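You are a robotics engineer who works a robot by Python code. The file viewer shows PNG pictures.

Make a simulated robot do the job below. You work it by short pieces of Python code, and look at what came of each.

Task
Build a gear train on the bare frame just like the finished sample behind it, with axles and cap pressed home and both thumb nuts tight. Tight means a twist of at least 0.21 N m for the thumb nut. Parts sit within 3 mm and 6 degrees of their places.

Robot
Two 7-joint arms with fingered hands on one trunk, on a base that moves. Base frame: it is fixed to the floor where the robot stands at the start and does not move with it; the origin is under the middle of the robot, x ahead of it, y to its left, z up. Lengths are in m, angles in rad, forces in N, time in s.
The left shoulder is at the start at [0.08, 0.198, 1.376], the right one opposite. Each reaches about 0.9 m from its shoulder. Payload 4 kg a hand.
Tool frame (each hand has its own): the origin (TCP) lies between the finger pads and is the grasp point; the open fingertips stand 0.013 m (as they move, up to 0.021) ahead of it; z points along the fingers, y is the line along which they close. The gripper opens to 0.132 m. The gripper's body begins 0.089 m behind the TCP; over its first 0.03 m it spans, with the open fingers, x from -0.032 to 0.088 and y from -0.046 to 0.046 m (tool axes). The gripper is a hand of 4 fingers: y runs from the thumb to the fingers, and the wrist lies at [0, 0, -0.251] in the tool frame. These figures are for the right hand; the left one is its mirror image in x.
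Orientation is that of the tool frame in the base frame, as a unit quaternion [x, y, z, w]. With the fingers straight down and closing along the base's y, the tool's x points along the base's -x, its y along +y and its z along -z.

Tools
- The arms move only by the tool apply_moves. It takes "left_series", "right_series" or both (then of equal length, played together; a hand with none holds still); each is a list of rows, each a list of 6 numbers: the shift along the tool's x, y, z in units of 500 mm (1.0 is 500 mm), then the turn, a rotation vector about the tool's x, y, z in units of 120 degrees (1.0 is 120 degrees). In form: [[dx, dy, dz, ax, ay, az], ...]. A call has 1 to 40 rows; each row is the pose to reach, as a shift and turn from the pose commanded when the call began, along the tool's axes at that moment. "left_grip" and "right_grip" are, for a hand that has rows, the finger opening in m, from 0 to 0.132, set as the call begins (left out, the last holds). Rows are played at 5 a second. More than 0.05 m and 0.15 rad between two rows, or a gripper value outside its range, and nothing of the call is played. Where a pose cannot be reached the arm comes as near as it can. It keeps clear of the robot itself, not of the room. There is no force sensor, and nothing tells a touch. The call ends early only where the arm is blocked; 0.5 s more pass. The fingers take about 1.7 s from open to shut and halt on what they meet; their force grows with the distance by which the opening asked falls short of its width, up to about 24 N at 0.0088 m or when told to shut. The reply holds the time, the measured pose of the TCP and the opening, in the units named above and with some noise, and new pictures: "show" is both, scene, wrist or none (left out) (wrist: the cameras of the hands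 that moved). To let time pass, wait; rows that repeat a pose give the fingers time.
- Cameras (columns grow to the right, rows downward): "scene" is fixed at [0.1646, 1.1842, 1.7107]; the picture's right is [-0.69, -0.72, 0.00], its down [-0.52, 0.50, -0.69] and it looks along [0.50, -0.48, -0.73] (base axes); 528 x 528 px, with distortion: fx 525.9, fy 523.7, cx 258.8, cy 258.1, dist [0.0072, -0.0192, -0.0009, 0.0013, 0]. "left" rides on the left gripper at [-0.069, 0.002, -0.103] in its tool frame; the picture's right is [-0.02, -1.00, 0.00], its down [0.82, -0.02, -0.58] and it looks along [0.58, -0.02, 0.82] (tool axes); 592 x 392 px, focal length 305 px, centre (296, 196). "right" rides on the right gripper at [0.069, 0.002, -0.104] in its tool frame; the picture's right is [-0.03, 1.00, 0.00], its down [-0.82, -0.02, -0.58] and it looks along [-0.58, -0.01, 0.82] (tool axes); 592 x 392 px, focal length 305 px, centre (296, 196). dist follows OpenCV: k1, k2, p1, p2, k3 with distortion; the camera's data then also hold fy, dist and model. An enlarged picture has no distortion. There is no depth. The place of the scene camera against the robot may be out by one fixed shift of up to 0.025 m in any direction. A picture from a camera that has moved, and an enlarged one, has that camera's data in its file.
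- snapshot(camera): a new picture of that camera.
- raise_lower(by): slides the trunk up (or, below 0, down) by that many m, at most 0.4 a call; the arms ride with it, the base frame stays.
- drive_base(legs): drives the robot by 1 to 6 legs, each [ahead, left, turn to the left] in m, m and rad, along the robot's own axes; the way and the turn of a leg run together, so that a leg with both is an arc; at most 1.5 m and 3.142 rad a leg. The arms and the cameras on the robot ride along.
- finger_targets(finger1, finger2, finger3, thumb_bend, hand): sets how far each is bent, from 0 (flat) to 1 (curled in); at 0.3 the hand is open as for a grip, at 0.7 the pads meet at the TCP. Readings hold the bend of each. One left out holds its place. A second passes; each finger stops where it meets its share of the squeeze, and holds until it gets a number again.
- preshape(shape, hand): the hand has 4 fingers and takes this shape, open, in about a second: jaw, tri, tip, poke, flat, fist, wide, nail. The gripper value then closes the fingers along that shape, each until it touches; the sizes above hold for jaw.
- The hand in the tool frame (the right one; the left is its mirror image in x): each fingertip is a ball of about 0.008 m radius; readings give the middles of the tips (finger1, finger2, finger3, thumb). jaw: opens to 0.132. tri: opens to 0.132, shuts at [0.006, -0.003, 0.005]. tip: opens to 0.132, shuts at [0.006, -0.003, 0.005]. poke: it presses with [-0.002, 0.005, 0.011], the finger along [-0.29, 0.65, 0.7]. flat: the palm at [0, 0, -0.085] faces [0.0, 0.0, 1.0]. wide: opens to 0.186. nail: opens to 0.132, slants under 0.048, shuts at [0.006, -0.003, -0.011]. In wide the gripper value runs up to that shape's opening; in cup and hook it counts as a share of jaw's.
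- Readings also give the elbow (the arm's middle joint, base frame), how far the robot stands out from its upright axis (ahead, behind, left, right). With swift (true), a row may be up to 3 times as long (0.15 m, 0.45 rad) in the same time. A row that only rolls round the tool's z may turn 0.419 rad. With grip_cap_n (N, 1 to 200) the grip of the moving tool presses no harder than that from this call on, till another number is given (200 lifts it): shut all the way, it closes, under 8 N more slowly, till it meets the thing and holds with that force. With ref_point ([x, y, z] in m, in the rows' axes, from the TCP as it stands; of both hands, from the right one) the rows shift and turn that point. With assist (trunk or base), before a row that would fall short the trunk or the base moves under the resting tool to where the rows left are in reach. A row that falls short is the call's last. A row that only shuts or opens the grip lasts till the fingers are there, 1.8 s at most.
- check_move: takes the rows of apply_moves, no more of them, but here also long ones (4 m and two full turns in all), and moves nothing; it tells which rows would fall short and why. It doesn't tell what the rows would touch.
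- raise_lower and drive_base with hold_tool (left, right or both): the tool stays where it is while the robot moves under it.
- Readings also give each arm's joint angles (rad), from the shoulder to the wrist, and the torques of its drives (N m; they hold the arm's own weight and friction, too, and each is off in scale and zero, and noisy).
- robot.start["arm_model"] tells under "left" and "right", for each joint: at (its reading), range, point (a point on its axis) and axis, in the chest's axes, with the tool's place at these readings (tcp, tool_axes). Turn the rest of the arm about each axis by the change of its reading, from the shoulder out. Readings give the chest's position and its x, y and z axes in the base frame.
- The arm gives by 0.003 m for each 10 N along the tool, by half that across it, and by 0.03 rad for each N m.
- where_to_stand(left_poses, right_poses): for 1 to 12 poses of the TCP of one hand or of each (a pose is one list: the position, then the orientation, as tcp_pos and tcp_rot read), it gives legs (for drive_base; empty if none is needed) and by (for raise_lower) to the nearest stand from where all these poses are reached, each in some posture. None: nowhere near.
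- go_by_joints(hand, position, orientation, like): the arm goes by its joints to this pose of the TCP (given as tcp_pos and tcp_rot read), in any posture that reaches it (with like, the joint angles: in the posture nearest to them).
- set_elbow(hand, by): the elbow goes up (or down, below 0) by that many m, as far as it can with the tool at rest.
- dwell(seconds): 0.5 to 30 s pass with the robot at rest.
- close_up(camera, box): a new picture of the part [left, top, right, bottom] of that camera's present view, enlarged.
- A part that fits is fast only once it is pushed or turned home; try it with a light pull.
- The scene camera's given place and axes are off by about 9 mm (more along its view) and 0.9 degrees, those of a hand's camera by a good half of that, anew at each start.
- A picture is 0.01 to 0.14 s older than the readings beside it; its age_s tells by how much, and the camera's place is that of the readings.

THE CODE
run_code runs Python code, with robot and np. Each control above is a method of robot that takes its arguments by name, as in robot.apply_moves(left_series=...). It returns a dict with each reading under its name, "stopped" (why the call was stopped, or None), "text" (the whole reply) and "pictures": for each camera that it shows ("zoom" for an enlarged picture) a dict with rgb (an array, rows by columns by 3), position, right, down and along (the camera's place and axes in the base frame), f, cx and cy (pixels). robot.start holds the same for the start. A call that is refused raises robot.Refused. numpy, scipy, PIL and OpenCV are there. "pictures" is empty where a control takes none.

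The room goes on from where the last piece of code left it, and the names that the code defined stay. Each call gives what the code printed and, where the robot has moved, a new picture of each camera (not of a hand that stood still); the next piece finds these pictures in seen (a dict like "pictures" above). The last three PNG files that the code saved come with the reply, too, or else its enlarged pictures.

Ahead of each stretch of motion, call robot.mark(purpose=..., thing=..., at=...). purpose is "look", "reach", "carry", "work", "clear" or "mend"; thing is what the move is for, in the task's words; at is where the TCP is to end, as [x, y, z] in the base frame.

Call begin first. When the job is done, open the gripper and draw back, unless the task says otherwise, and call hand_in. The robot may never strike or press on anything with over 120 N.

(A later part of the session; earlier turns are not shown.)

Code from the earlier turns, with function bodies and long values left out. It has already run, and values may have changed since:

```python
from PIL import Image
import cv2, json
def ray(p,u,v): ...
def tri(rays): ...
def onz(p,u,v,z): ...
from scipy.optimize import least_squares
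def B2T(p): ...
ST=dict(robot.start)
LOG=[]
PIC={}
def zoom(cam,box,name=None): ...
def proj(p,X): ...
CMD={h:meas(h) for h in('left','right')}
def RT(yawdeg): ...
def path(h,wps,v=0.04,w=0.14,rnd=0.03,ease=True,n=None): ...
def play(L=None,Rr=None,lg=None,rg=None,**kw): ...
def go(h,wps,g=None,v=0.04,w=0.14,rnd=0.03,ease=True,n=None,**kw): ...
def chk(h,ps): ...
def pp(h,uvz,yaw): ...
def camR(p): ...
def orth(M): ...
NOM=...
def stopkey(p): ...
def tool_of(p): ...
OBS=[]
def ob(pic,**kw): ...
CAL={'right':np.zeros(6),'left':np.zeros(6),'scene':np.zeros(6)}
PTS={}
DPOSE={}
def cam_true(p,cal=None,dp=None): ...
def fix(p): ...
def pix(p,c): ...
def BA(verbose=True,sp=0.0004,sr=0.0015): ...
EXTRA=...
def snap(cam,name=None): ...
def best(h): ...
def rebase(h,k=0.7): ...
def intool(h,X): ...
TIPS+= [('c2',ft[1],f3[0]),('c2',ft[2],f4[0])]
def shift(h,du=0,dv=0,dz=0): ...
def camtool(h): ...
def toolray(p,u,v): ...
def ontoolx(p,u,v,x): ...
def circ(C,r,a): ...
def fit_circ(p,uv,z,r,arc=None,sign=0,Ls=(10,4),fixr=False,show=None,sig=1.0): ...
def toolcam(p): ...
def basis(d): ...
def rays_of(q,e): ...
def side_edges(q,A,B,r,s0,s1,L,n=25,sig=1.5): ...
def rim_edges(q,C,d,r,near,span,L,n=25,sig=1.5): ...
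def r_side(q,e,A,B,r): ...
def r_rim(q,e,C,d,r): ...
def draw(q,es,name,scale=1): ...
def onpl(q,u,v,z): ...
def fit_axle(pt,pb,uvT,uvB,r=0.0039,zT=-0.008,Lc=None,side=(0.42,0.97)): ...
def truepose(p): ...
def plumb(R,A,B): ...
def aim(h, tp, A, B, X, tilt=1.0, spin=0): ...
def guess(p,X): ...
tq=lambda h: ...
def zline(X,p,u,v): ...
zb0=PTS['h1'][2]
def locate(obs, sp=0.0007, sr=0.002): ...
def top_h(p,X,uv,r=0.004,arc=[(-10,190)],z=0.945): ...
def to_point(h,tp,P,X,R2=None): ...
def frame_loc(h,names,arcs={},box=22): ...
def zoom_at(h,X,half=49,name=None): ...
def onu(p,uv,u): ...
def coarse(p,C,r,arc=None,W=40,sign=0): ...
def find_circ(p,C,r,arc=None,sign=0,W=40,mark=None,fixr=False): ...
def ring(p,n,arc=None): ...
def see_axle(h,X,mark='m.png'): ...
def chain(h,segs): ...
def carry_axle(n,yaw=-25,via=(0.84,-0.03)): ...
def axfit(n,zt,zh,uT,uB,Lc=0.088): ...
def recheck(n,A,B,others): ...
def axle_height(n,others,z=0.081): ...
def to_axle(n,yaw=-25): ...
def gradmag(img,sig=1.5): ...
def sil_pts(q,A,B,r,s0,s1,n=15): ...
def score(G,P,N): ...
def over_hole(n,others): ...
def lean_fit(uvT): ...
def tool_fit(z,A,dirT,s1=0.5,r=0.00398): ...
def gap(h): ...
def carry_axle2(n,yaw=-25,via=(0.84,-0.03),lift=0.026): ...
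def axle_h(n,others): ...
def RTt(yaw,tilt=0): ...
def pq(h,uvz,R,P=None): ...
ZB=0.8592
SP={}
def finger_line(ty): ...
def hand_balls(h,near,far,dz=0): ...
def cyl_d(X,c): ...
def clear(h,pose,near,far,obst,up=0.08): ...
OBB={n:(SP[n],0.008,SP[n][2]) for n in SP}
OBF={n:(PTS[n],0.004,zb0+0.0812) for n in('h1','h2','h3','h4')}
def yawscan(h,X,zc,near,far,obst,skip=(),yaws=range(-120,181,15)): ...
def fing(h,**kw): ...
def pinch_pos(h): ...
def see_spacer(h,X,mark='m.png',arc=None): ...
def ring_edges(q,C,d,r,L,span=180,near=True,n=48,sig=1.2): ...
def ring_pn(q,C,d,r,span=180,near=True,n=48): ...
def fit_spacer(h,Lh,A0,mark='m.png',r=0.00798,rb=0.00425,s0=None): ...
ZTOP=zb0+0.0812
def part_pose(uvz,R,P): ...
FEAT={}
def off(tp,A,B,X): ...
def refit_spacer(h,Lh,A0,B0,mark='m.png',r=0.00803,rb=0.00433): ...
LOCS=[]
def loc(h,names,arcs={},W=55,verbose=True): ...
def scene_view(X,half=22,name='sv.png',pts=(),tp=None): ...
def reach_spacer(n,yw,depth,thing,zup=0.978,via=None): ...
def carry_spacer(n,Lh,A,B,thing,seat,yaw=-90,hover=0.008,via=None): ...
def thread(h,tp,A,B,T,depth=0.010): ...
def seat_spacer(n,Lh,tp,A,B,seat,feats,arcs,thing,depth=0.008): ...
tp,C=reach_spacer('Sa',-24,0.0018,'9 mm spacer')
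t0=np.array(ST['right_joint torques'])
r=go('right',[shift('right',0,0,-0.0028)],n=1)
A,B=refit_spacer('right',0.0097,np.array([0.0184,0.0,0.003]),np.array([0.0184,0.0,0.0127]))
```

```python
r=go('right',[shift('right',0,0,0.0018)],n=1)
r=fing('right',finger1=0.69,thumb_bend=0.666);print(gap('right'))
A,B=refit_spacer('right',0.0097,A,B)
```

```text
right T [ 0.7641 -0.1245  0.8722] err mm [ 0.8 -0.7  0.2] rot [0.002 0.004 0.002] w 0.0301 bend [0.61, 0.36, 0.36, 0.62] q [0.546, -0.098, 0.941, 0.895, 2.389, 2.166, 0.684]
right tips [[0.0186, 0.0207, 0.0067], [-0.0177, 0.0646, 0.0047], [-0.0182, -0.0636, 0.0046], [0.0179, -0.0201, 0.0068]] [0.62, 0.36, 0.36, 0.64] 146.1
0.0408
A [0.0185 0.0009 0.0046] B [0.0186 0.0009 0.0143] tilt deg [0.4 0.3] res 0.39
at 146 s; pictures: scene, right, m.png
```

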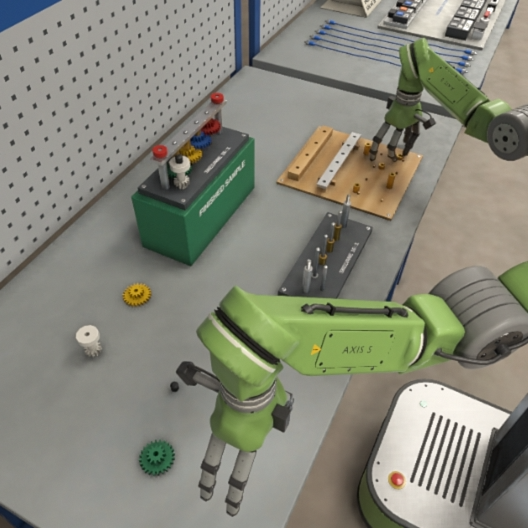

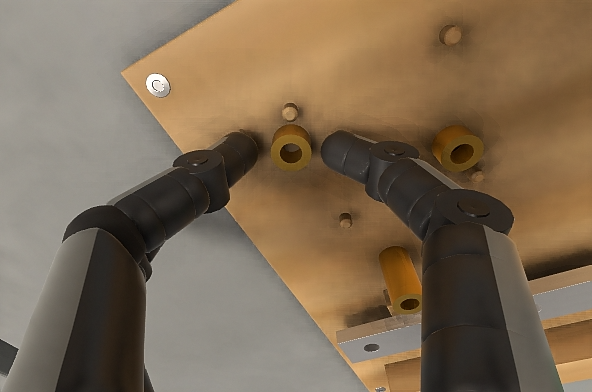

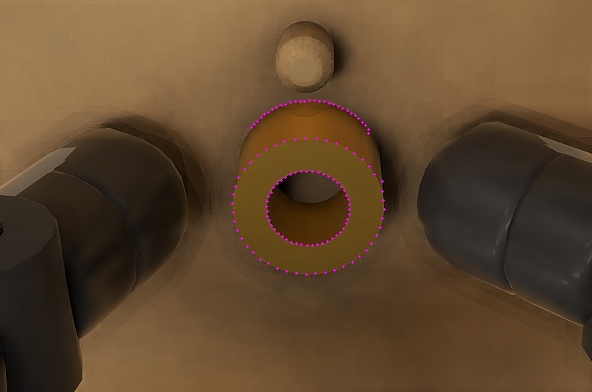

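```python
r=go('right',[shift('right',0,0,0.0016)],n=1);print(r['right_fingertips'],gap('right'))
A,B=refit_spacer('right',0.0097,A,B)
```

```text
right T [ 0.7633 -0.1242  0.8741] err mm [ 0.  -0.5  0.5] rot [-0.004  0.004  0.002] w 0.0241 bend [0.63, 0.36, 0.36, 0.64] q [0.543, -0.098, 0.942, 0.895, 2.382, 2.168, 0.686]
[[0.0182, 0.019, 0.0058], [-0.0177, 0.0646, 0.0047], [-0.0182, -0.0636, 0.0046], [0.0179, -0.0201, 0.0068]] 0.0391
A [0.0186 0.0003 0.0046] B [0.0187 0.0003 0.0143] tilt deg [0.3 0.2] res 0.41
at 147 s; pictures: scene, m.png
```

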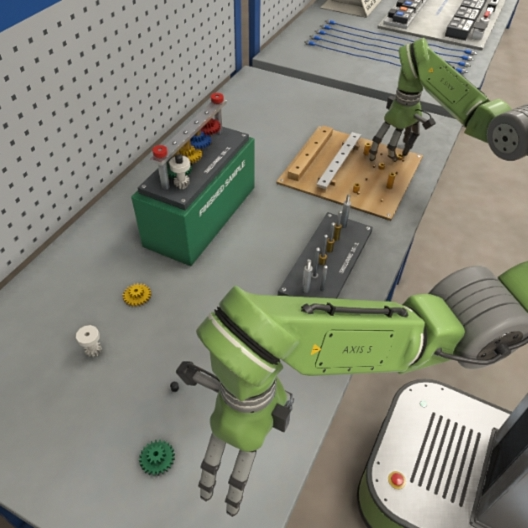

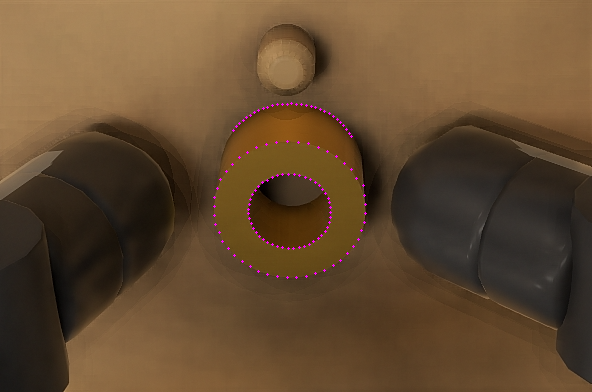

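```python
r=go('right',[shift('right',0,0,0.001)],n=1);print(r['right_fingertips'],gap('right'),r['right_joint torques'])
r=fing('right',finger1=0.69,thumb_bend=0.666);print(gap('right'),r['right_joint torques'])
A,B=refit_spacer('right',0.0097,A,B)
```

```text
right T [ 0.7632 -0.1245  0.8741] err mm [-0.1 -0.7 -0.5] rot [-0.002  0.004  0.002] w 0.0235 bend [0.63, 0.36, 0.36, 0.64] q [0.546, -0.098, 0.944, 0.895, 2.384, 2.168, 0.682]
[[0.0182, 0.019, 0.0058], [-0.0177, 0.0646, 0.0047], [-0.0182, -0.0636, 0.0046], [0.0179, -0.0201, 0.0068]] 0.0391 [-0.05, 12.15, 14.83, 5.94, 0.21, 0.0, 0.05]
right tips [[0.0186, 0.0154, 0.0056], [-0.0177, 0.0646, 0.0047], [-0.0182, -0.0636, 0.0046], [0.0181, -0.0148, 0.0054]] [0.65, 0.36, 0.36, 0.65] 148.4
0.0302 [0.16, 13.76, 15.92, 5.96, -0.02, -0.01, 0.06]
A [0.0187 0.0005 0.0049] B [0.0188 0.0005 0.0146] tilt deg [0.3 0. ] res 0.42
at 148 s; pictures: scene, right, m.png
```

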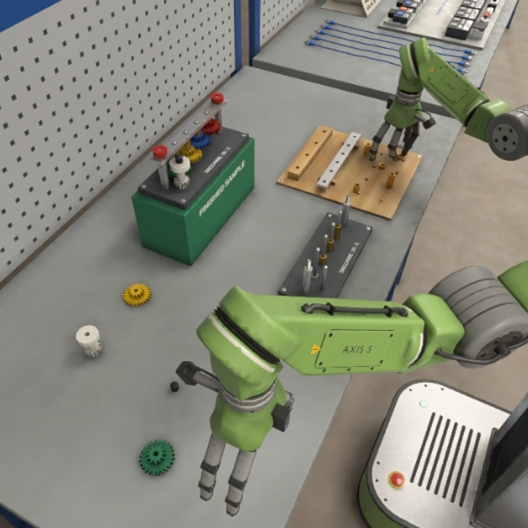

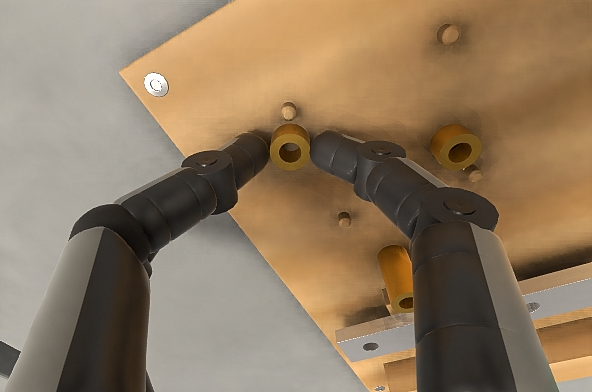

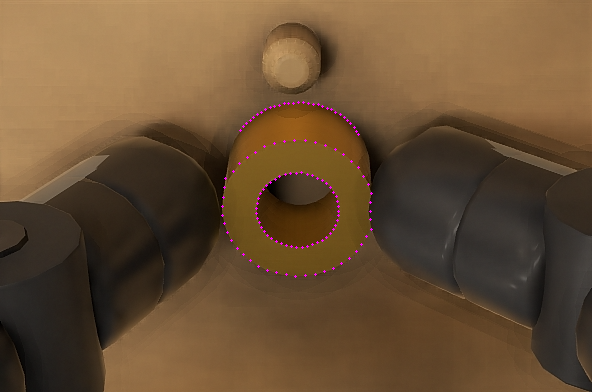

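```python
robot.mark(purpose='carry',thing='9 mm spacer onto first axle',at=part_pose((0.777,0.370,zb0),RT(-70),B)[0].tolist())
r=play(Rr=[CMD['right']]*2+path('right',[shift('right',0,0,0.009)],v=0.004,ease=False));print(r['right_fingertips'],gap('right'))
A,B=refit_spacer('right',0.0097,A,B)
```

```text
right T [ 0.7635 -0.1251  0.883 ] err mm [ 0.3 -1.3 -0.6] rot [ 0.002 -0.    -0.002] w 0.0153 bend [0.65, 0.36, 0.36, 0.66] q [0.546, -0.106, 0.97, 0.899, 2.367, 2.197, 0.665]
[[0.0186, 0.0154, 0.0056], [-0.0177, 0.0646, 0.0047], [-0.0182, -0.0636, 0.0046], [0.0181, -0.0148, 0.0054]] 0.0302
A [0.019  0.001  0.0137] B [0.0191 0.001  0.0234] tilt deg [0.3 0. ] res 0.44
at 150 s; pictures: scene, right, m.png
```

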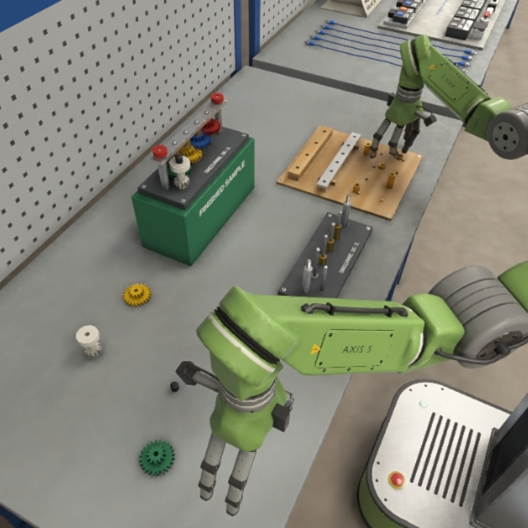

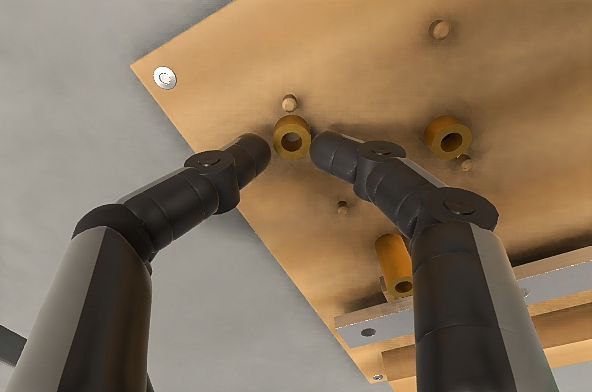

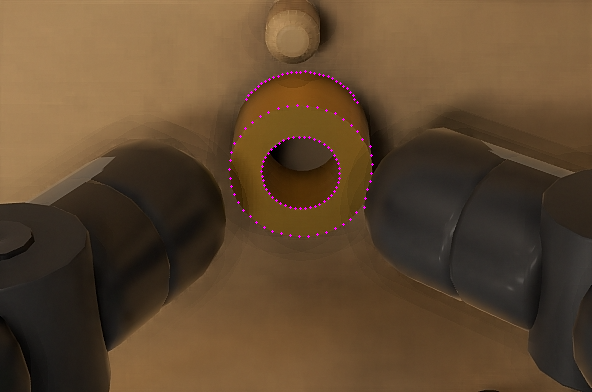

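```python
robot.mark(purpose='mend',thing='9 mm spacer',at=shift('right',0,0,-0.009)[0].tolist())
r=fing('right',finger1=0.635,thumb_bend=0.635)
tp=best('right')
r=go('right',[to_point('right',tp,np.array([0.0184,0.0008,0.0044]),tp[0]+tp[1]@A)],v=0.005,ease=False);print(r['right_joint torques'])
A,B=refit_spacer('right',0.0097,np.array([0.0184,0.0008,0.0044]),np.array([0.0184,0.0008,0.0141]))
```

```text
right tips [[0.0186, 0.0188, 0.0051], [-0.0177, 0.0646, 0.0047], [-0.0182, -0.0636, 0.0046], [0.0181, -0.0201, 0.0053]] [0.63, 0.36, 0.36, 0.63] 150.6
right T [ 0.7624 -0.1243  0.8729] err mm [-0.4 -1.1 -1.4] rot [ 0.002  0.004 -0.   ] w 0.0238 bend [0.63, 0.36, 0.36, 0.63] q [0.546, -0.103, 0.944, 0.901, 2.384, 2.171, 0.681]
[-0.02, 13.42, 16.47, 6.44, 0.05, -0.06, 0.05]
A [0.0179 0.0005 0.0045] B [0.018  0.0005 0.0142] tilt deg [ 0.3 -0. ] res 0.42
at 151 s; pictures: scene, right, m.png
```

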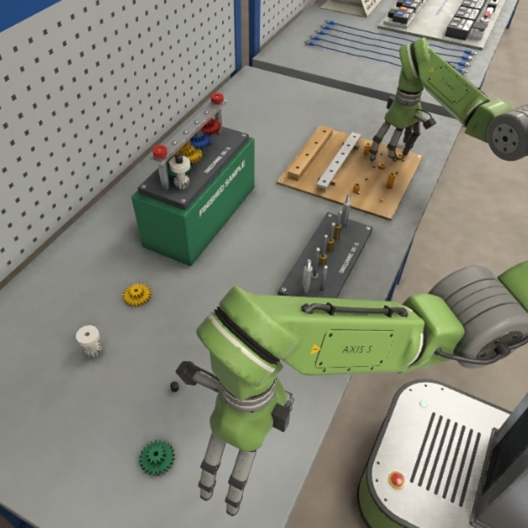

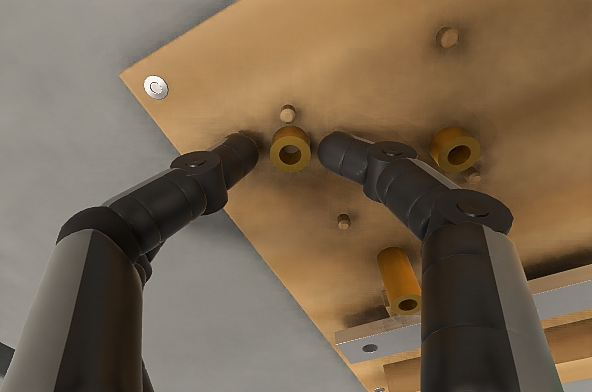

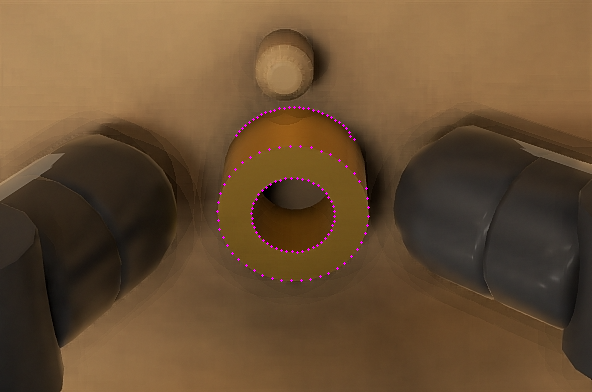

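```python
r=fing('right',finger1=0.70,thumb_bend=0.677);print(gap('right'),r['right_joint torques'])
A,B=refit_spacer('right',0.0097,A,B)
```

```text
right tips [[0.0182, 0.0148, 0.0073], [-0.0177, 0.0646, 0.0047], [-0.0182, -0.0636, 0.0046], [0.0185, -0.0131, 0.0042]] [0.65, 0.36, 0.36, 0.67] 152.6
0.0279 [0.5, 12.86, 15.07, 5.0, -0.13, -0.01, 0.01]
A [0.018  0.0009 0.0052] B [0.0181 0.0004 0.0149] tilt deg [ 0.3 -3. ] res 0.41
at 153 s; pictures: scene, right, m.png
```

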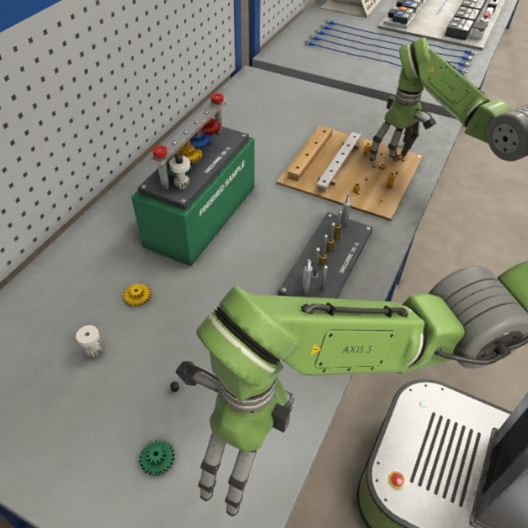

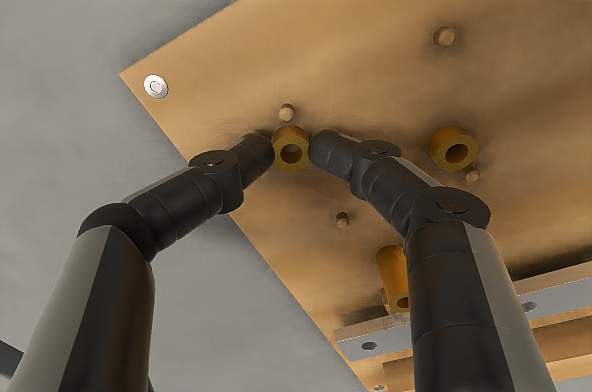

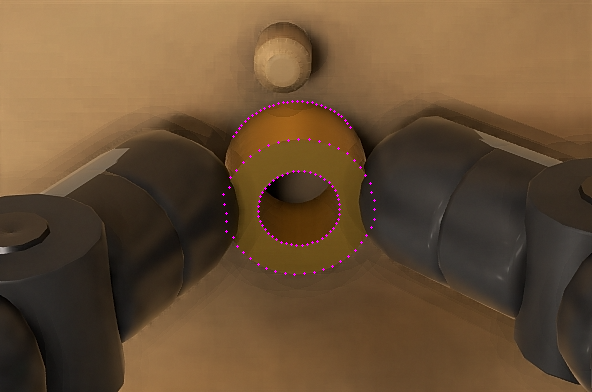

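```python
robot.mark(purpose='carry',thing='9 mm spacer onto first axle',at=part_pose((0.777,0.370,zb0),RT(-70),B)[0].tolist())
r=play(Rr=path('right',[shift('right',0,0,0.011)],v=0.004,ease=False));print(r['right_fingertips'],gap('right'))
A,B=refit_spacer('right',0.0097,A,B)
```

```text
right T [ 0.7617 -0.1237  0.8848] err mm [-1.1 -0.4 -0.5] rot [ 0.  0. -0.] w 0.0133 bend [0.65, 0.36, 0.36, 0.68] q [0.546, -0.112, 0.972, 0.904, 2.363, 2.206, 0.66]
[[0.0182, 0.0148, 0.0073], [-0.0177, 0.0646, 0.0047], [-0.0182, -0.0636, 0.0046], [0.0186, -0.0131, 0.0058]] 0.0279
A [0.018  0.0011 0.0057] B [0.0181 0.0007 0.0154] tilt deg [ 0.6 -2.3] res 0.42
at 153 s; pictures: scene, right, m.png
```

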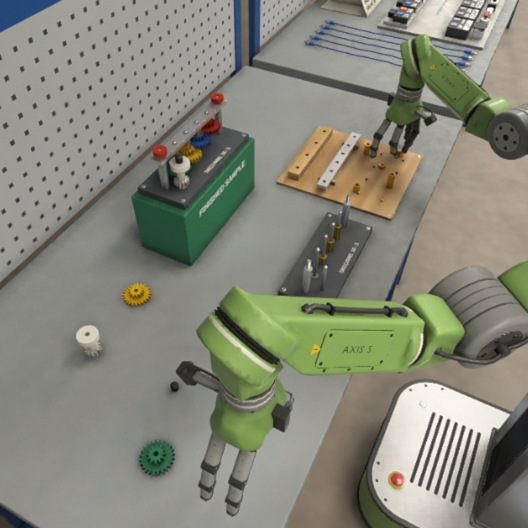

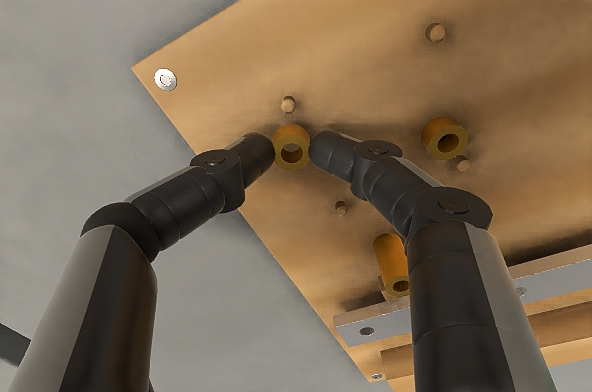

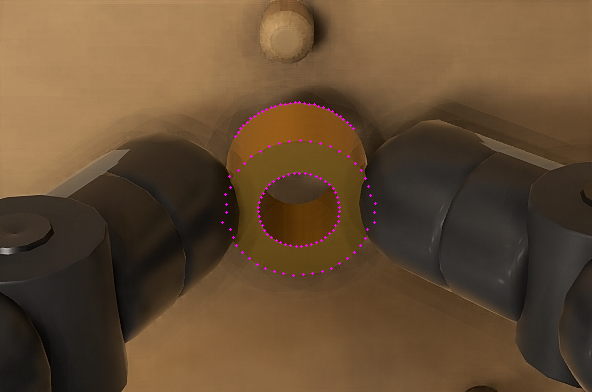

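```python
A,B=carry_spacer('h1',0.0097,A,B,'9 mm spacer onto first axle',0,yaw=-70)
T1=PTS['h1']+[0,0,0.0812]
tp=loc('right',['ring1','pin','top2'],{'ring1':[(140,40)]});off(tp,A,B,T1)
```

```text
right T [0.7841 0.3534 0.9714] err mm [ 1.6  0.5 -0.6] rot [0.004 0.005 0.002] w 0.0132 bend [0.65, 0.36, 0.36, 0.68] q [-0.56, 0.15, 0.721, 1.182, 1.895, 2.815, 2.1]
0.0279 [[0.0182, 0.0148, 0.0073], [-0.0177, 0.0646, 0.0047], [-0.0182, -0.0636, 0.0046], [0.0186, -0.0131, 0.0058]]
A [0.0179 0.0011 0.0058] B [0.018  0.0009 0.0155] tilt deg [ 0.9 -1.4] res 0.45
ring1 r 7.49 res 0.024 
pin r 3.99 res 0.016 
top2 r 3.99 res 0.026 
(array([ 0.5, -2.1, -0.1, -1. ,  0.3, -1.1]), array([-0.4,  0.1,  0.4, -0. , -0.2,  0. ]))
B-X [ 0.1 -0.4  8.1] A-X [ 0.4 -0.5 17.8]
at 158 s; pictures: scene, right, m.png, loc.png
```

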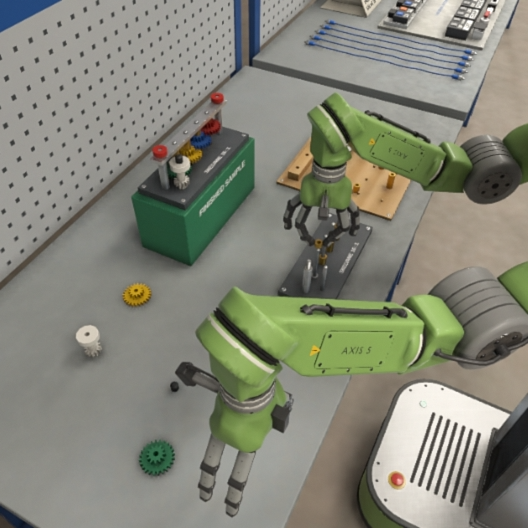

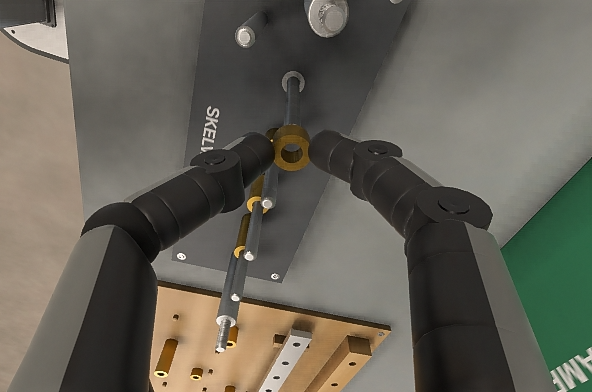

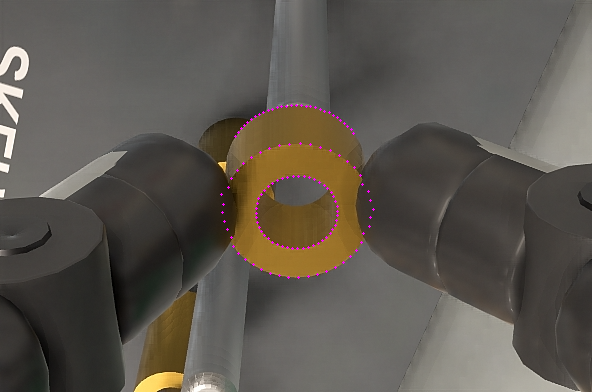

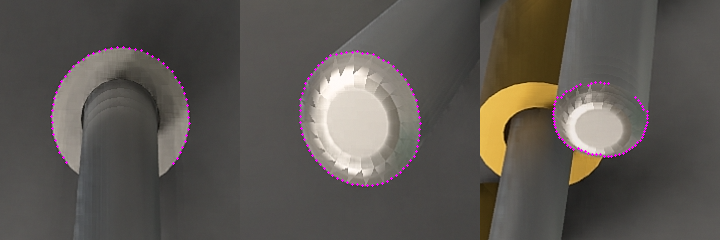

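```python
ok=seat_spacer('h1',0.0097,tp,A,B,0.001,['ring1','pin','top2'],{'ring1':[(140,40)]},'9 mm spacer',depth=0.007)
del OBB['Sa'];OBF['sp1']=(PTS['h1'],0.008,zb0+0.01)
```

```text
right T [0.7839 0.3523 0.9575] err mm [ 1.4 -0.9  0.6] rot [0.004 0.005 0.002] w 0.0132 bend [0.65, 0.36, 0.36, 0.68] q [-0.562, 0.176, 0.625, 1.232, 1.953, 2.752, 2.155]
A [0.018  0.0011 0.0058] B [0.0186 0.001  0.0155] tilt deg [ 3.8 -0.7] res 0.44
(array([-0.3, -2.2, -0.1, -1.1,  0.6, -0.7]), array([-0.4,  0.1,  0.2, -0. , -0.1,  0. ]))
B-X [-0.   0.1 -6.9] A-X [ 0.3 -0.5  2.7]
(np.float64(12.1), 'studL')
right T [0.7828 0.353  0.8841] err mm [ 0.5 -0.4 -0.3] rot [0.004 0.005 0.002] w 0.0133 bend [0.65, 0.36, 0.36, 0.68] q [-0.56, 0.251, 0.318, 1.314, 2.234, 2.405, 2.436]
[[0.0182, 0.0148, 0.0073], [-0.0177, 0.0646, 0.0047], [-0.0182, -0.0636, 0.0046], [0.0186, -0.0131, 0.0058]]
right tips [[0.0179, 0.0223, 0.0047], [-0.0177, 0.0646, 0.0047], [-0.0182, -0.0636, 0.0046], [0.0188, -0.0233, 0.0066]] [0.61, 0.36, 0.36, 0.61] 162.4
at 162 s; pictures: scene, right, m.png, loc.png
```

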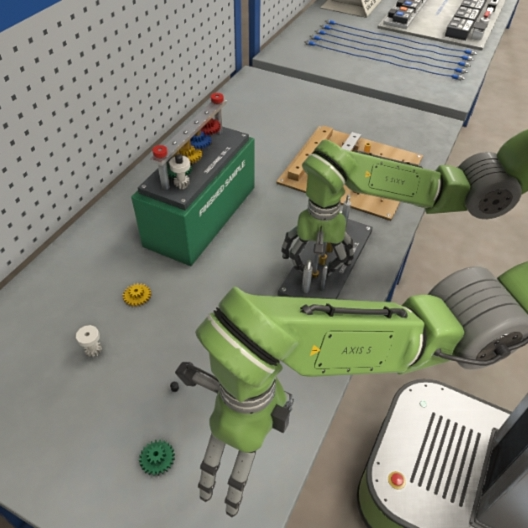

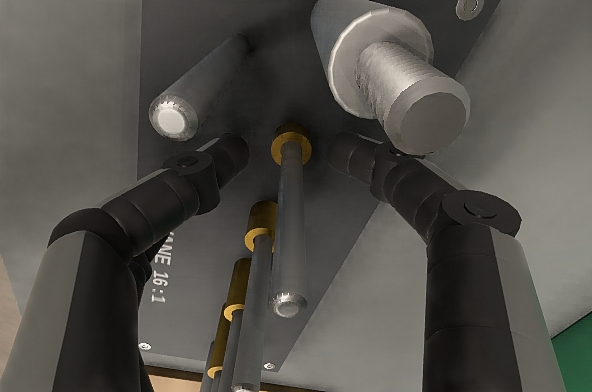

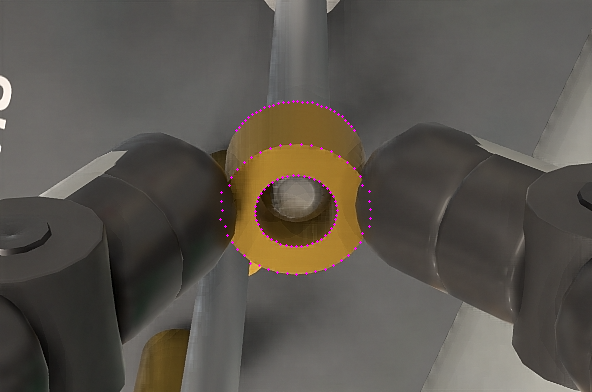

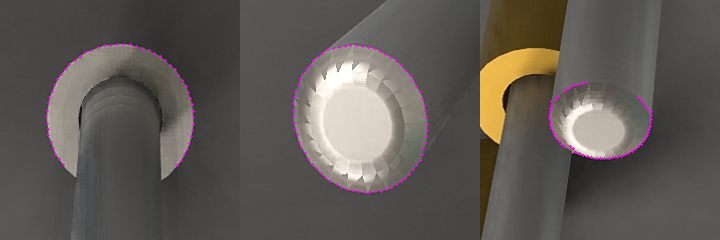

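```python
for i,(p,n,uv) in enumerate(LOCS):
    PIC['loc%d'%i]=p;OBS.append(('loc%d'%i,'h'+n[4] if n.startswith('ring') else 'F'+n,np.array(uv)))
    if not n.startswith('ring'):PTS['F'+n]=FEAT[n][0].copy()
used={o[1] for o in OBS}
EXTRA.append(lambda P:np.concatenate([(P['Ftop%d'%i]-P['h%d'%i]-[0,0,0.0797])/[0.00015,0.00015,0.0005] for i in(1,2,3) if 'Ftop%d'%i in used]+[(P['Fpin']-P['pinT']+[0,0,0.0015])/0.0002,(P['FstudR']-P['studR']+[0,0,0.0015])/0.0003]))
import time;t_=time.time();BA(False,sp=0.0006);print(time.time()-t_,CAL['right'],CAL['scene'])
for n in('h1','h2','h3','h4','pinT','studL','studR','RED','BSfr'):print(n,B2T(PTS[n]))
ZTAB=0.8515
for n,(p,uv,z) in dict(green=('g1',(247,226),.020),yellow=('g2',(249,243),.020),white=('g3',(240,183),.062),cap=('z5',(186,93),.016),nut2=('z5',(455,138),.014),nut1=('z3',(128,468),.014)).items():
    P_=PIC[p] if PIC[p]['cam']=='scene' else None
    if P_ is not None: print(n,B2T(onz(fix(P_),*uv,ZTAB+z)))
```

```text
5.630697727203369 [ 0.0049  0.002   0.0024 -0.0044  0.0014 -0.0016] [ 0.0048  0.0033 -0.006  -0.0149 -0.0053 -0.0143]
h1 [0.7776 0.3708 0.8668]
h2 [0.7782 0.3298 0.8668]
h3 [0.7787 0.2889 0.8668]
h4 [0.7792 0.2479 0.8669]
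pinT [0.7483 0.3995 0.9385]
studL [0.777  0.4174 0.9581]
studR [0.7798 0.2014 0.9581]
RED [1.1663 0.0449 0.8698]
BSfr [ 0.7043 -0.1515  0.8585]
cap [0.8937 0.7235 0.8675]
nut2 [0.771  0.6836 0.8655]
nut1 [0.7691 0.5151 0.8655]
at 162 s; pictures: none, as the robot has not moved
```

```python
import inspect
CALP={'right':(np.array([0.0055,0.0019,0.0015]),0.00015)}
def BA(verbose=False,sp=0.0006,sr=0.0015):
    names=sorted({o[1] for o in OBS});stops=sorted({stopkey(PIC[o[0]]) for o in OBS if PIC[o[0]]['cam']!='scene'})
    for n in names:
        if n not in PTS:
            rs=[ray(fix(PIC[o[0]]),*o[2]) for o in OBS if o[1]==n]
            PTS[n]=tri(rs)[0] if len({tuple(r[0].round(3)) for r in rs})>1 else rs[0][0]+rs[0][1]*(0.87-rs[0][0][2])/rs[0][1][2]
    x0=np.r_[CAL['right'],CAL['left'],CAL['scene'],np.concatenate([DPOSE.get(s,np.zeros(6)) for s in stops]),np.concatenate([PTS[n] for n in names])]
    pics=sorted({o[0] for o in OBS});P0={n:PTS[n].copy() for n in names};KEY={n:stopkey(PIC[n]) for n in pics};TO={KEY[n]:tool_of(PIC[n]) for n in pics if PIC[n]['cam']!='scene'};SR=camR(PIC['z2']);SPOS=PIC['z2']['position']
    rv=lambda v:cv2.Rodrigues(np.asarray(v,float))[0]
    def un(x):
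        k=18+6*len(stops)
        return dict(right=x[:6],left=x[6:12],scene=x[12:18]),{s:x[18+6*i:24+6*i] for i,s in enumerate(stops)},{n:x[k+3*i:k+3*i+3] for i,n in enumerate(names)}
    def res(x,parts=False):
        cal,dp,P=un(x);M={h:(NOM[h][0]+cal[h][:3],NOM[h][1]@rv(cal[h][3:])) for h in('left','right')};cs={}
        for k in stops:
            R=rv(dp[k][3:])@TO[k][1];cs[k]=(TO[k][0]+dp[k][:3]+R@M[k[0]][0],R@M[k[0]][1])
        sc=(SPOS+cal['scene'][:3],SR@rv(cal['scene'][3:]));a=[]
        for n,k,uv in OBS:
            o,R=cs.get(KEY[n],sc);a.append((pix(PIC[n],(P[k]-o)@R)-uv)/1.2)
        b=[]
        for n,t,uv in TIPS:
            p=PIC[n];h=p['cam'];c=(t-M[h][0])@M[h][1];b.append((pix(p,c)-uv)*c[2]/p['f']/0.0005)
        if parts: return a,b
        pr=[cal[h]/np.array([.005]*3+[.01]*3) for h in('left','right')]+[(cal[h][:3]-v)/s for h,(v,s) in CALP.items()]+[cal['scene']/np.array([.015]*3+[.016]*3)]+[d/np.array([sp]*3+[sr]*3) for d in dp.values()]+[(P[n]-P0[n])/0.3 for n in names]
        return np.concatenate(a+b+pr+[np.atleast_1d(e(P)) for e in EXTRA])
    s=least_squares(res,x0,x_scale=0.001,loss='soft_l1',f_scale=2.0,max_nfev=20)
    cal,dp,P=un(s.x);CAL.update(cal);DPOSE.update(dp);PTS.update(P)
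    sd=np.sqrt(np.diag(np.linalg.inv(s.jac.T@s.jac)));cs,ds,Ps=un(sd);a,b=res(s.x,True)
    for h in cal:print(h,(cal[h]*1000).round(1),'+-',(cs[h]*1000).round(1))
    print('bad',[(o[0],o[1],(r*1.2).round(1)) for o,r in zip(OBS,a) if np.abs(r).max()>2.5])
    if verbose: print('tips',np.round(b,1).tolist())
    return Ps
def setfeat():
    global zb0,ZTOP
    zb0=PTS['h1'][2];ZTOP=zb0+0.0812
    for n in('h1','h2','h3','h4'):
        FEAT['ring'+n[1]]=(PTS[n].copy(),0.0075,-1);FEAT['top'+n[1]]=(PTS[n]+[0,0,0.0797],0.004,0)
    FEAT['pin']=(PTS['pinT']-[0,0,0.0015],0.004,0)
    for n in'LR':FEAT['stud'+n]=(PTS['stud'+n]-[0,0,0.0015],0.004,0)
BA();setfeat()
for n in('h1','h2','h3','h4','pinT','studL','studR','RED','BSfr','Ftop1','Ftop2','Ftop3'):print(n,B2T(PTS[n]))
LP={}
for n,(p,uv,z) in dict(green=('z5',(117,352),.020),yellow=('z4',(308,102),.020),white=('z4',(110,281),.062),whiteb=('z4',(134,345),.018),cap=('z5',(186,93),.016),nut2=('z5',(455,138),.014),nut1=('z3',(128,468),.014)).items():
    LP[n]=onz(fix(PIC[p]),*uv,ZTAB+z);print(n,B2T(LP[n]))
```

```text
right [ 5.5  1.9  1.5 -4.8  1.5 -1.5] +- [0.1 0.1 0.1 1.1 1.1 1.3]
left [ 0. -0.  0. -0. -0. -0.] +- [ 5.  5.  5. 10. 10. 10.]
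scene [  4.6   4.2  -5.9 -14.2  -4.8 -13.8] +- [2.4 2.  3.1 2.2 2.2 1.7]
bad []
h1 [0.7774 0.3712 0.8677]
h2 [0.778  0.3302 0.8677]
h3 [0.7785 0.2893 0.8677]
h4 [0.779  0.2483 0.8677]
pinT [0.7481 0.3999 0.9393]
studL [0.7768 0.4178 0.959 ]
studR [0.7796 0.2018 0.959 ]
RED [1.1659 0.0449 0.8708]
BSfr [ 0.7039 -0.1514  0.8593]
Ftop1 [0.7774 0.3712 0.9474]
Ftop2 [0.7779 0.3303 0.9474]
Ftop3 [0.7785 0.2893 0.9472]
green [0.8495 0.8414 0.8715]
yellow [1.0814 0.5822 0.8715]
white [1.0705 0.731  0.9135]
whiteb [1.0665 0.7347 0.8695]
cap [0.894  0.7234 0.8675]
nut2 [0.7713 0.6836 0.8655]
nut1 [0.7692 0.515  0.8655]
at 162 s; pictures: none, as the robot has not moved
```

```python
rebase('right',0.6);rebase('left',1.0)
G=B2T(LP['green']);S=B2T(SP['XLa']);p=pinch_pos('right')
psR=path('right',[shift('right',0,0,0.992-p[2]),pq('right',(0.75,0.15,0.992),RT(-60)),pq('right',(S[0],S[1],0.975),RT(-45))],rnd=0.02)
psL=path('left',[pq('left',(0.77,0.83,1.02),RT(-72)),pq('left',(G[0],G[1],0.975),RT(-145))],w=0.145)
print(len(psR),len(psL));chk('left',psL+[pq('left',(G[0],G[1],0.868),RT(-145))])
robot.mark(purpose='reach',thing='green gear',at=pq('left',(G[0],G[1],0.868),RT(-145))[0].tolist())
r=play(L=psL,Rr=psR)
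```

```text
14 20
every row is in reach
left fingertips at the last pose, as now bent (base frame): [[0.585, 1.03, 0.869], [0.606, 1.059, 0.869], [0.486, 1.146, 0.869], [0.465, 1.117, 0.869]]
left T [0.8631 0.852  0.9816] err mm [-1.2  0.3  1.6] rot [-0.001  0.002  0.001] w 0.1319 bend [0.3, 0.3, 0.3, 0.3] q [0.646, 0.84, 0.143, 0.867, 0.871, -2.344, -0.73]
right T [ 0.7441 -0.005   0.9796] err mm [-0.1 -0.1 -0.4] rot [-0.005 -0.003  0.001] w 0.0307 bend [0.61, 0.36, 0.36, 0.61] q [0.297, -0.478, 1.395, 1.086, 2.028, 2.656, 0.942]
at 168 s; pictures: scene, right, left
```

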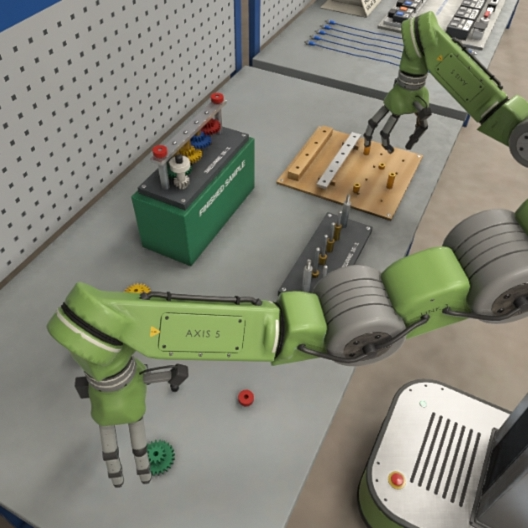

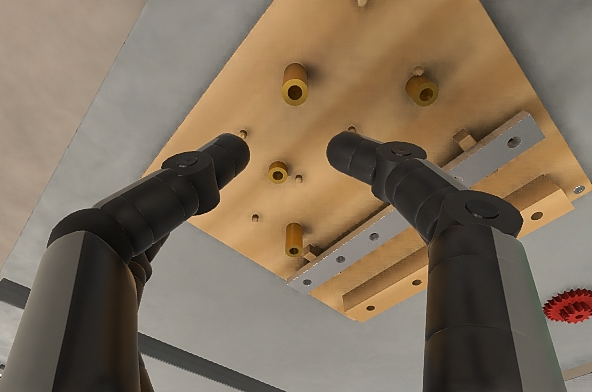

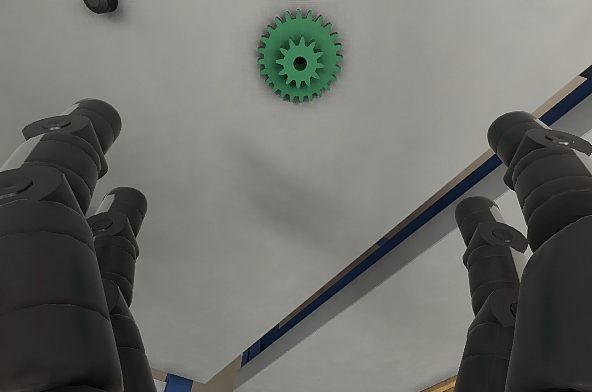

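```python
l0=snap('left','l0');l1=zoom('left',[225,0,375,115],'l1');l2=zoom('left',[20,85,200,250],'l2');l3=zoom('left',[420,95,592,255],'l3');l4=zoom('left',[120,300,330,392])
```

```text
at 168 s; pictures: 544_zoom.png, 545_zoom.png, 546_zoom.png
```

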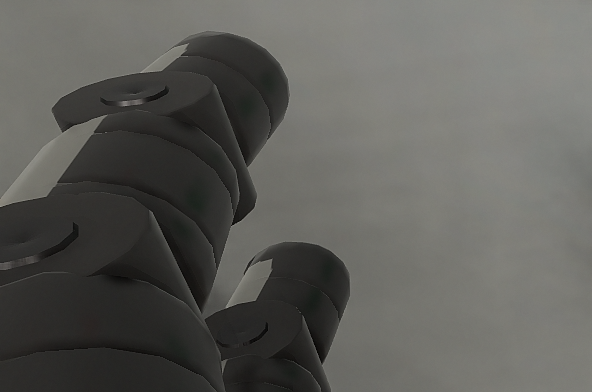

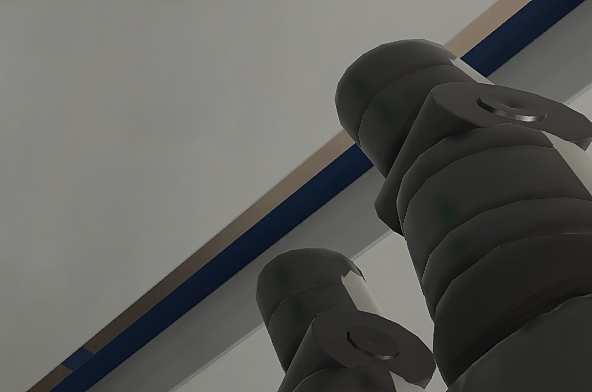

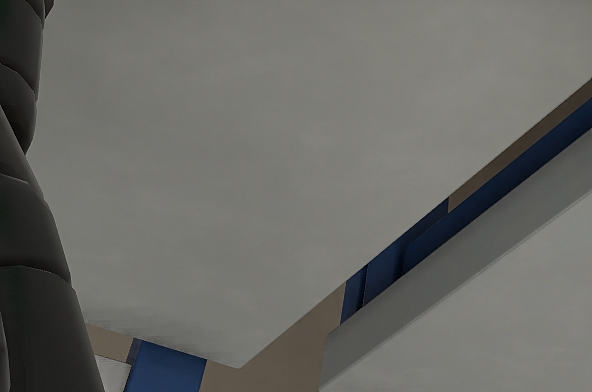

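```python
r=fing('left',finger1=0.555,thumb_bend=0.555)
l5=zoom('left',[190,95,410,215],'l5');l6=zoom('left',[245,5,355,110],'l6')
```

```text
left tips [[-0.0185, 0.0444, 0.0087], [0.0184, 0.0744, 0.0057], [0.0186, -0.0738, 0.0048], [-0.0181, -0.0444, 0.009]] [0.47, 0.3, 0.3, 0.38] 168.9
at 169 s; pictures: scene, left, 548_zoom.png, 549_zoom.png
```

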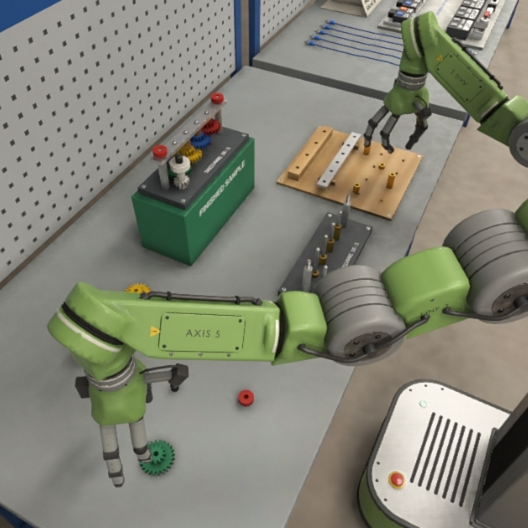

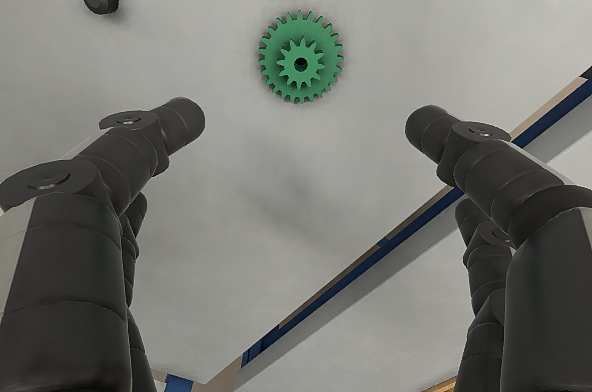

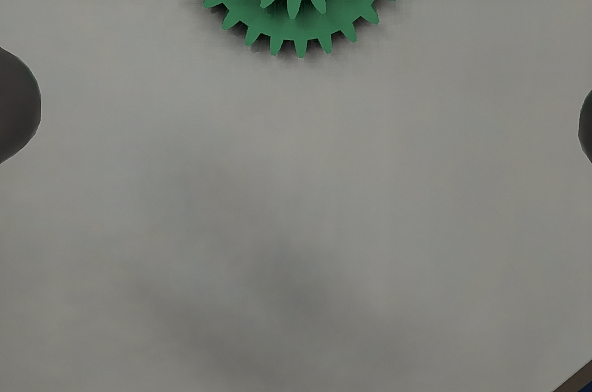

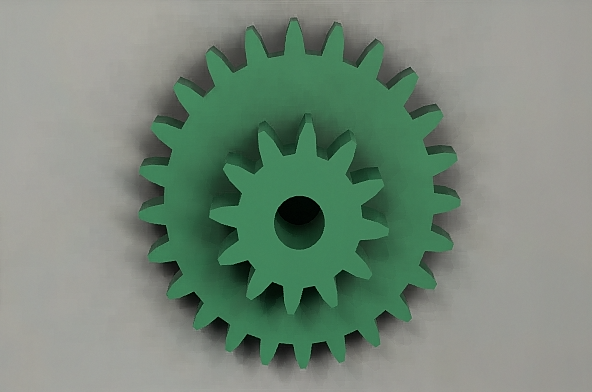

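```python
o=fit_circ(l6,(300,222),0.8715,0.0043,Ls=(5,3));print(o,B2T(o[2]));ob('l6',GREEN=o[0])
o=fit_circ(l1,proj(l1,onz(l6,*o[0],0.8715))[0]+[-3,-3],0.8715,0.0043,Ls=(8,4));print(o,B2T(o[2]));ob('l1',GREEN=o[0])
rebase('left',0.8)
r=go('left',[pq('left',(G[0],G[1],0.902),RT(-145))],v=0.02,grip_cap_n=10);print(r['left_fingertips'],r['left_bend'])
l7=zoom('left',[240,35,360,150],'l7');l8=zoom('left',[190,80,420,200],'l8');sg=zoom_at('scene',LP['green'],44,'sg')
```

```text
(array([299.4155, 223.1986]), np.float64(0.0044552238336619185), array([0.5202, 1.0696, 0.8715]), np.float64(0.00533320786435653)) [0.843  0.839  0.8715]
(array([296.3987, 217.6997]), np.float64(0.004411321422611671), array([0.5187, 1.0689, 0.8715]), np.float64(0.014632873788719863)) [0.8414 0.8389 0.8715]
left T [0.8646 0.8521 0.9069] err mm [ 0.3  0.3 -0.1] rot [-0.001  0.002  0.001] w 0.0487 bend [0.55, 0.3, 0.3, 0.55] q [0.644, 0.885, -0.009, 0.766, 0.67, -2.012, -0.93]
[[-0.0174, 0.033, 0.0051], [0.0184, 0.0744, 0.0057], [0.0186, -0.0738, 0.0048], [-0.0182, -0.0314, 0.0036]] [0.55, 0.3, 0.3, 0.55]
at 171 s; pictures: scene, left, 553_zoom.png, 554_zoom.png, 556_zoom.png
```

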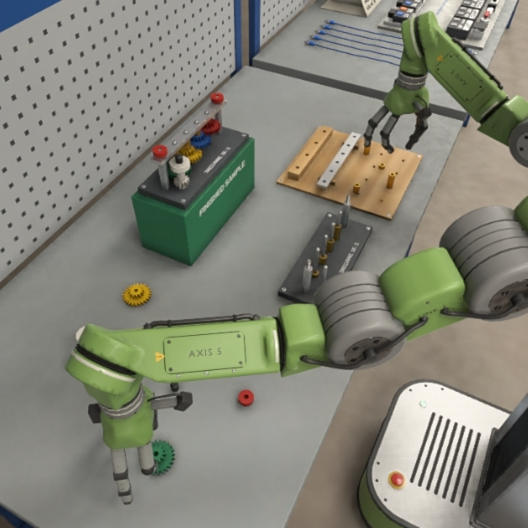

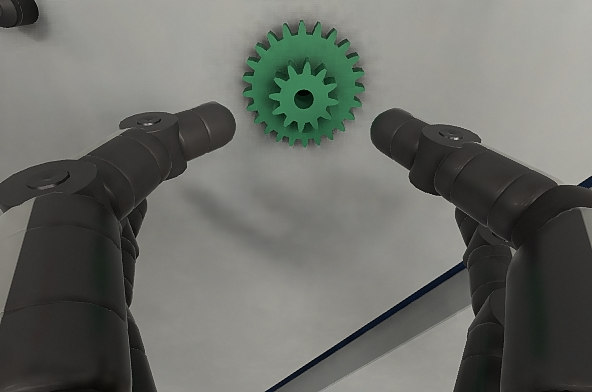

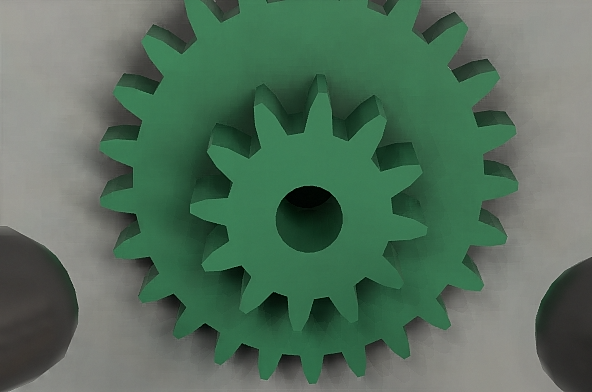

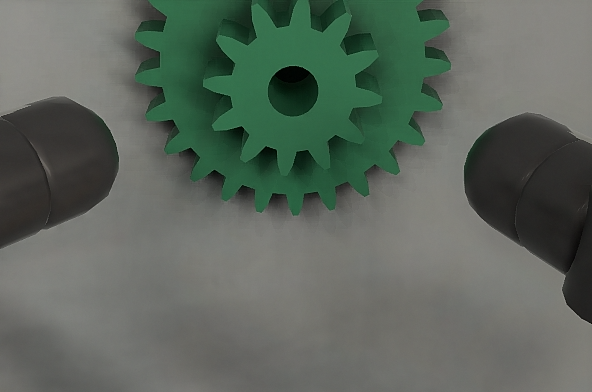

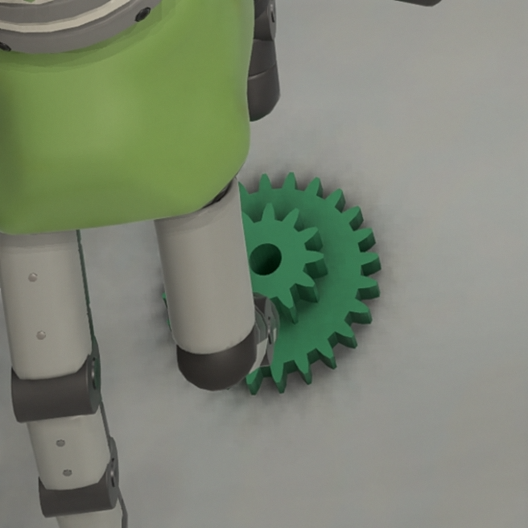

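```python
o=fit_circ(l7,(309,219),0.8715,0.0044,Ls=(5,3));print(o,B2T(o[2]));ob('l7',GREEN=o[0])
o2=fit_circ(sg,(265,259),0.8715,0.0044,Ls=(4,2));print(o2,B2T(o2[2]));ob('sg',GREEN=o2[0])
def unwarp(p,C,R,res=0.0001):
    q=fix(p);g=np.arange(-R,R,res);X,Y=np.meshgrid(g,-g);P=np.c_[X.ravel()+C[0],Y.ravel()+C[1],np.full(X.size,C[2])];uv=proj(q,P).astype(np.float32)-.5
    return cv2.remap(p['rgb'],uv[:,0].reshape(X.shape),uv[:,1].reshape(X.shape),cv2.INTER_LINEAR)
ims=[unwarp(l7,o[2],0.032),unwarp(l7,o[2]-[0,0,0.012],0.032)]
for im in ims:
    im[:]=np.clip(im*1.6,0,255)
    for rr in(10,12,14,16,24,26,28,30):cv2.circle(im,(320,320),rr*10,(255,0,255),1)
Image.fromarray(np.hstack(ims)).save('t.png')
```

```text
(array([309.1863, 219.885 ]), np.float64(0.00444988924117161), array([0.5195, 1.0691, 0.8715]), np.float64(0.005214965317265272)) [0.8422 0.8388 0.8715]
(array([265.1759, 259.399 ]), np.float64(0.004336822634042149), array([0.5253, 1.0743, 0.8715]), np.float64(0.010035498096269344)) [0.8494 0.8418 0.8715]
at 171 s; pictures: t.png
```

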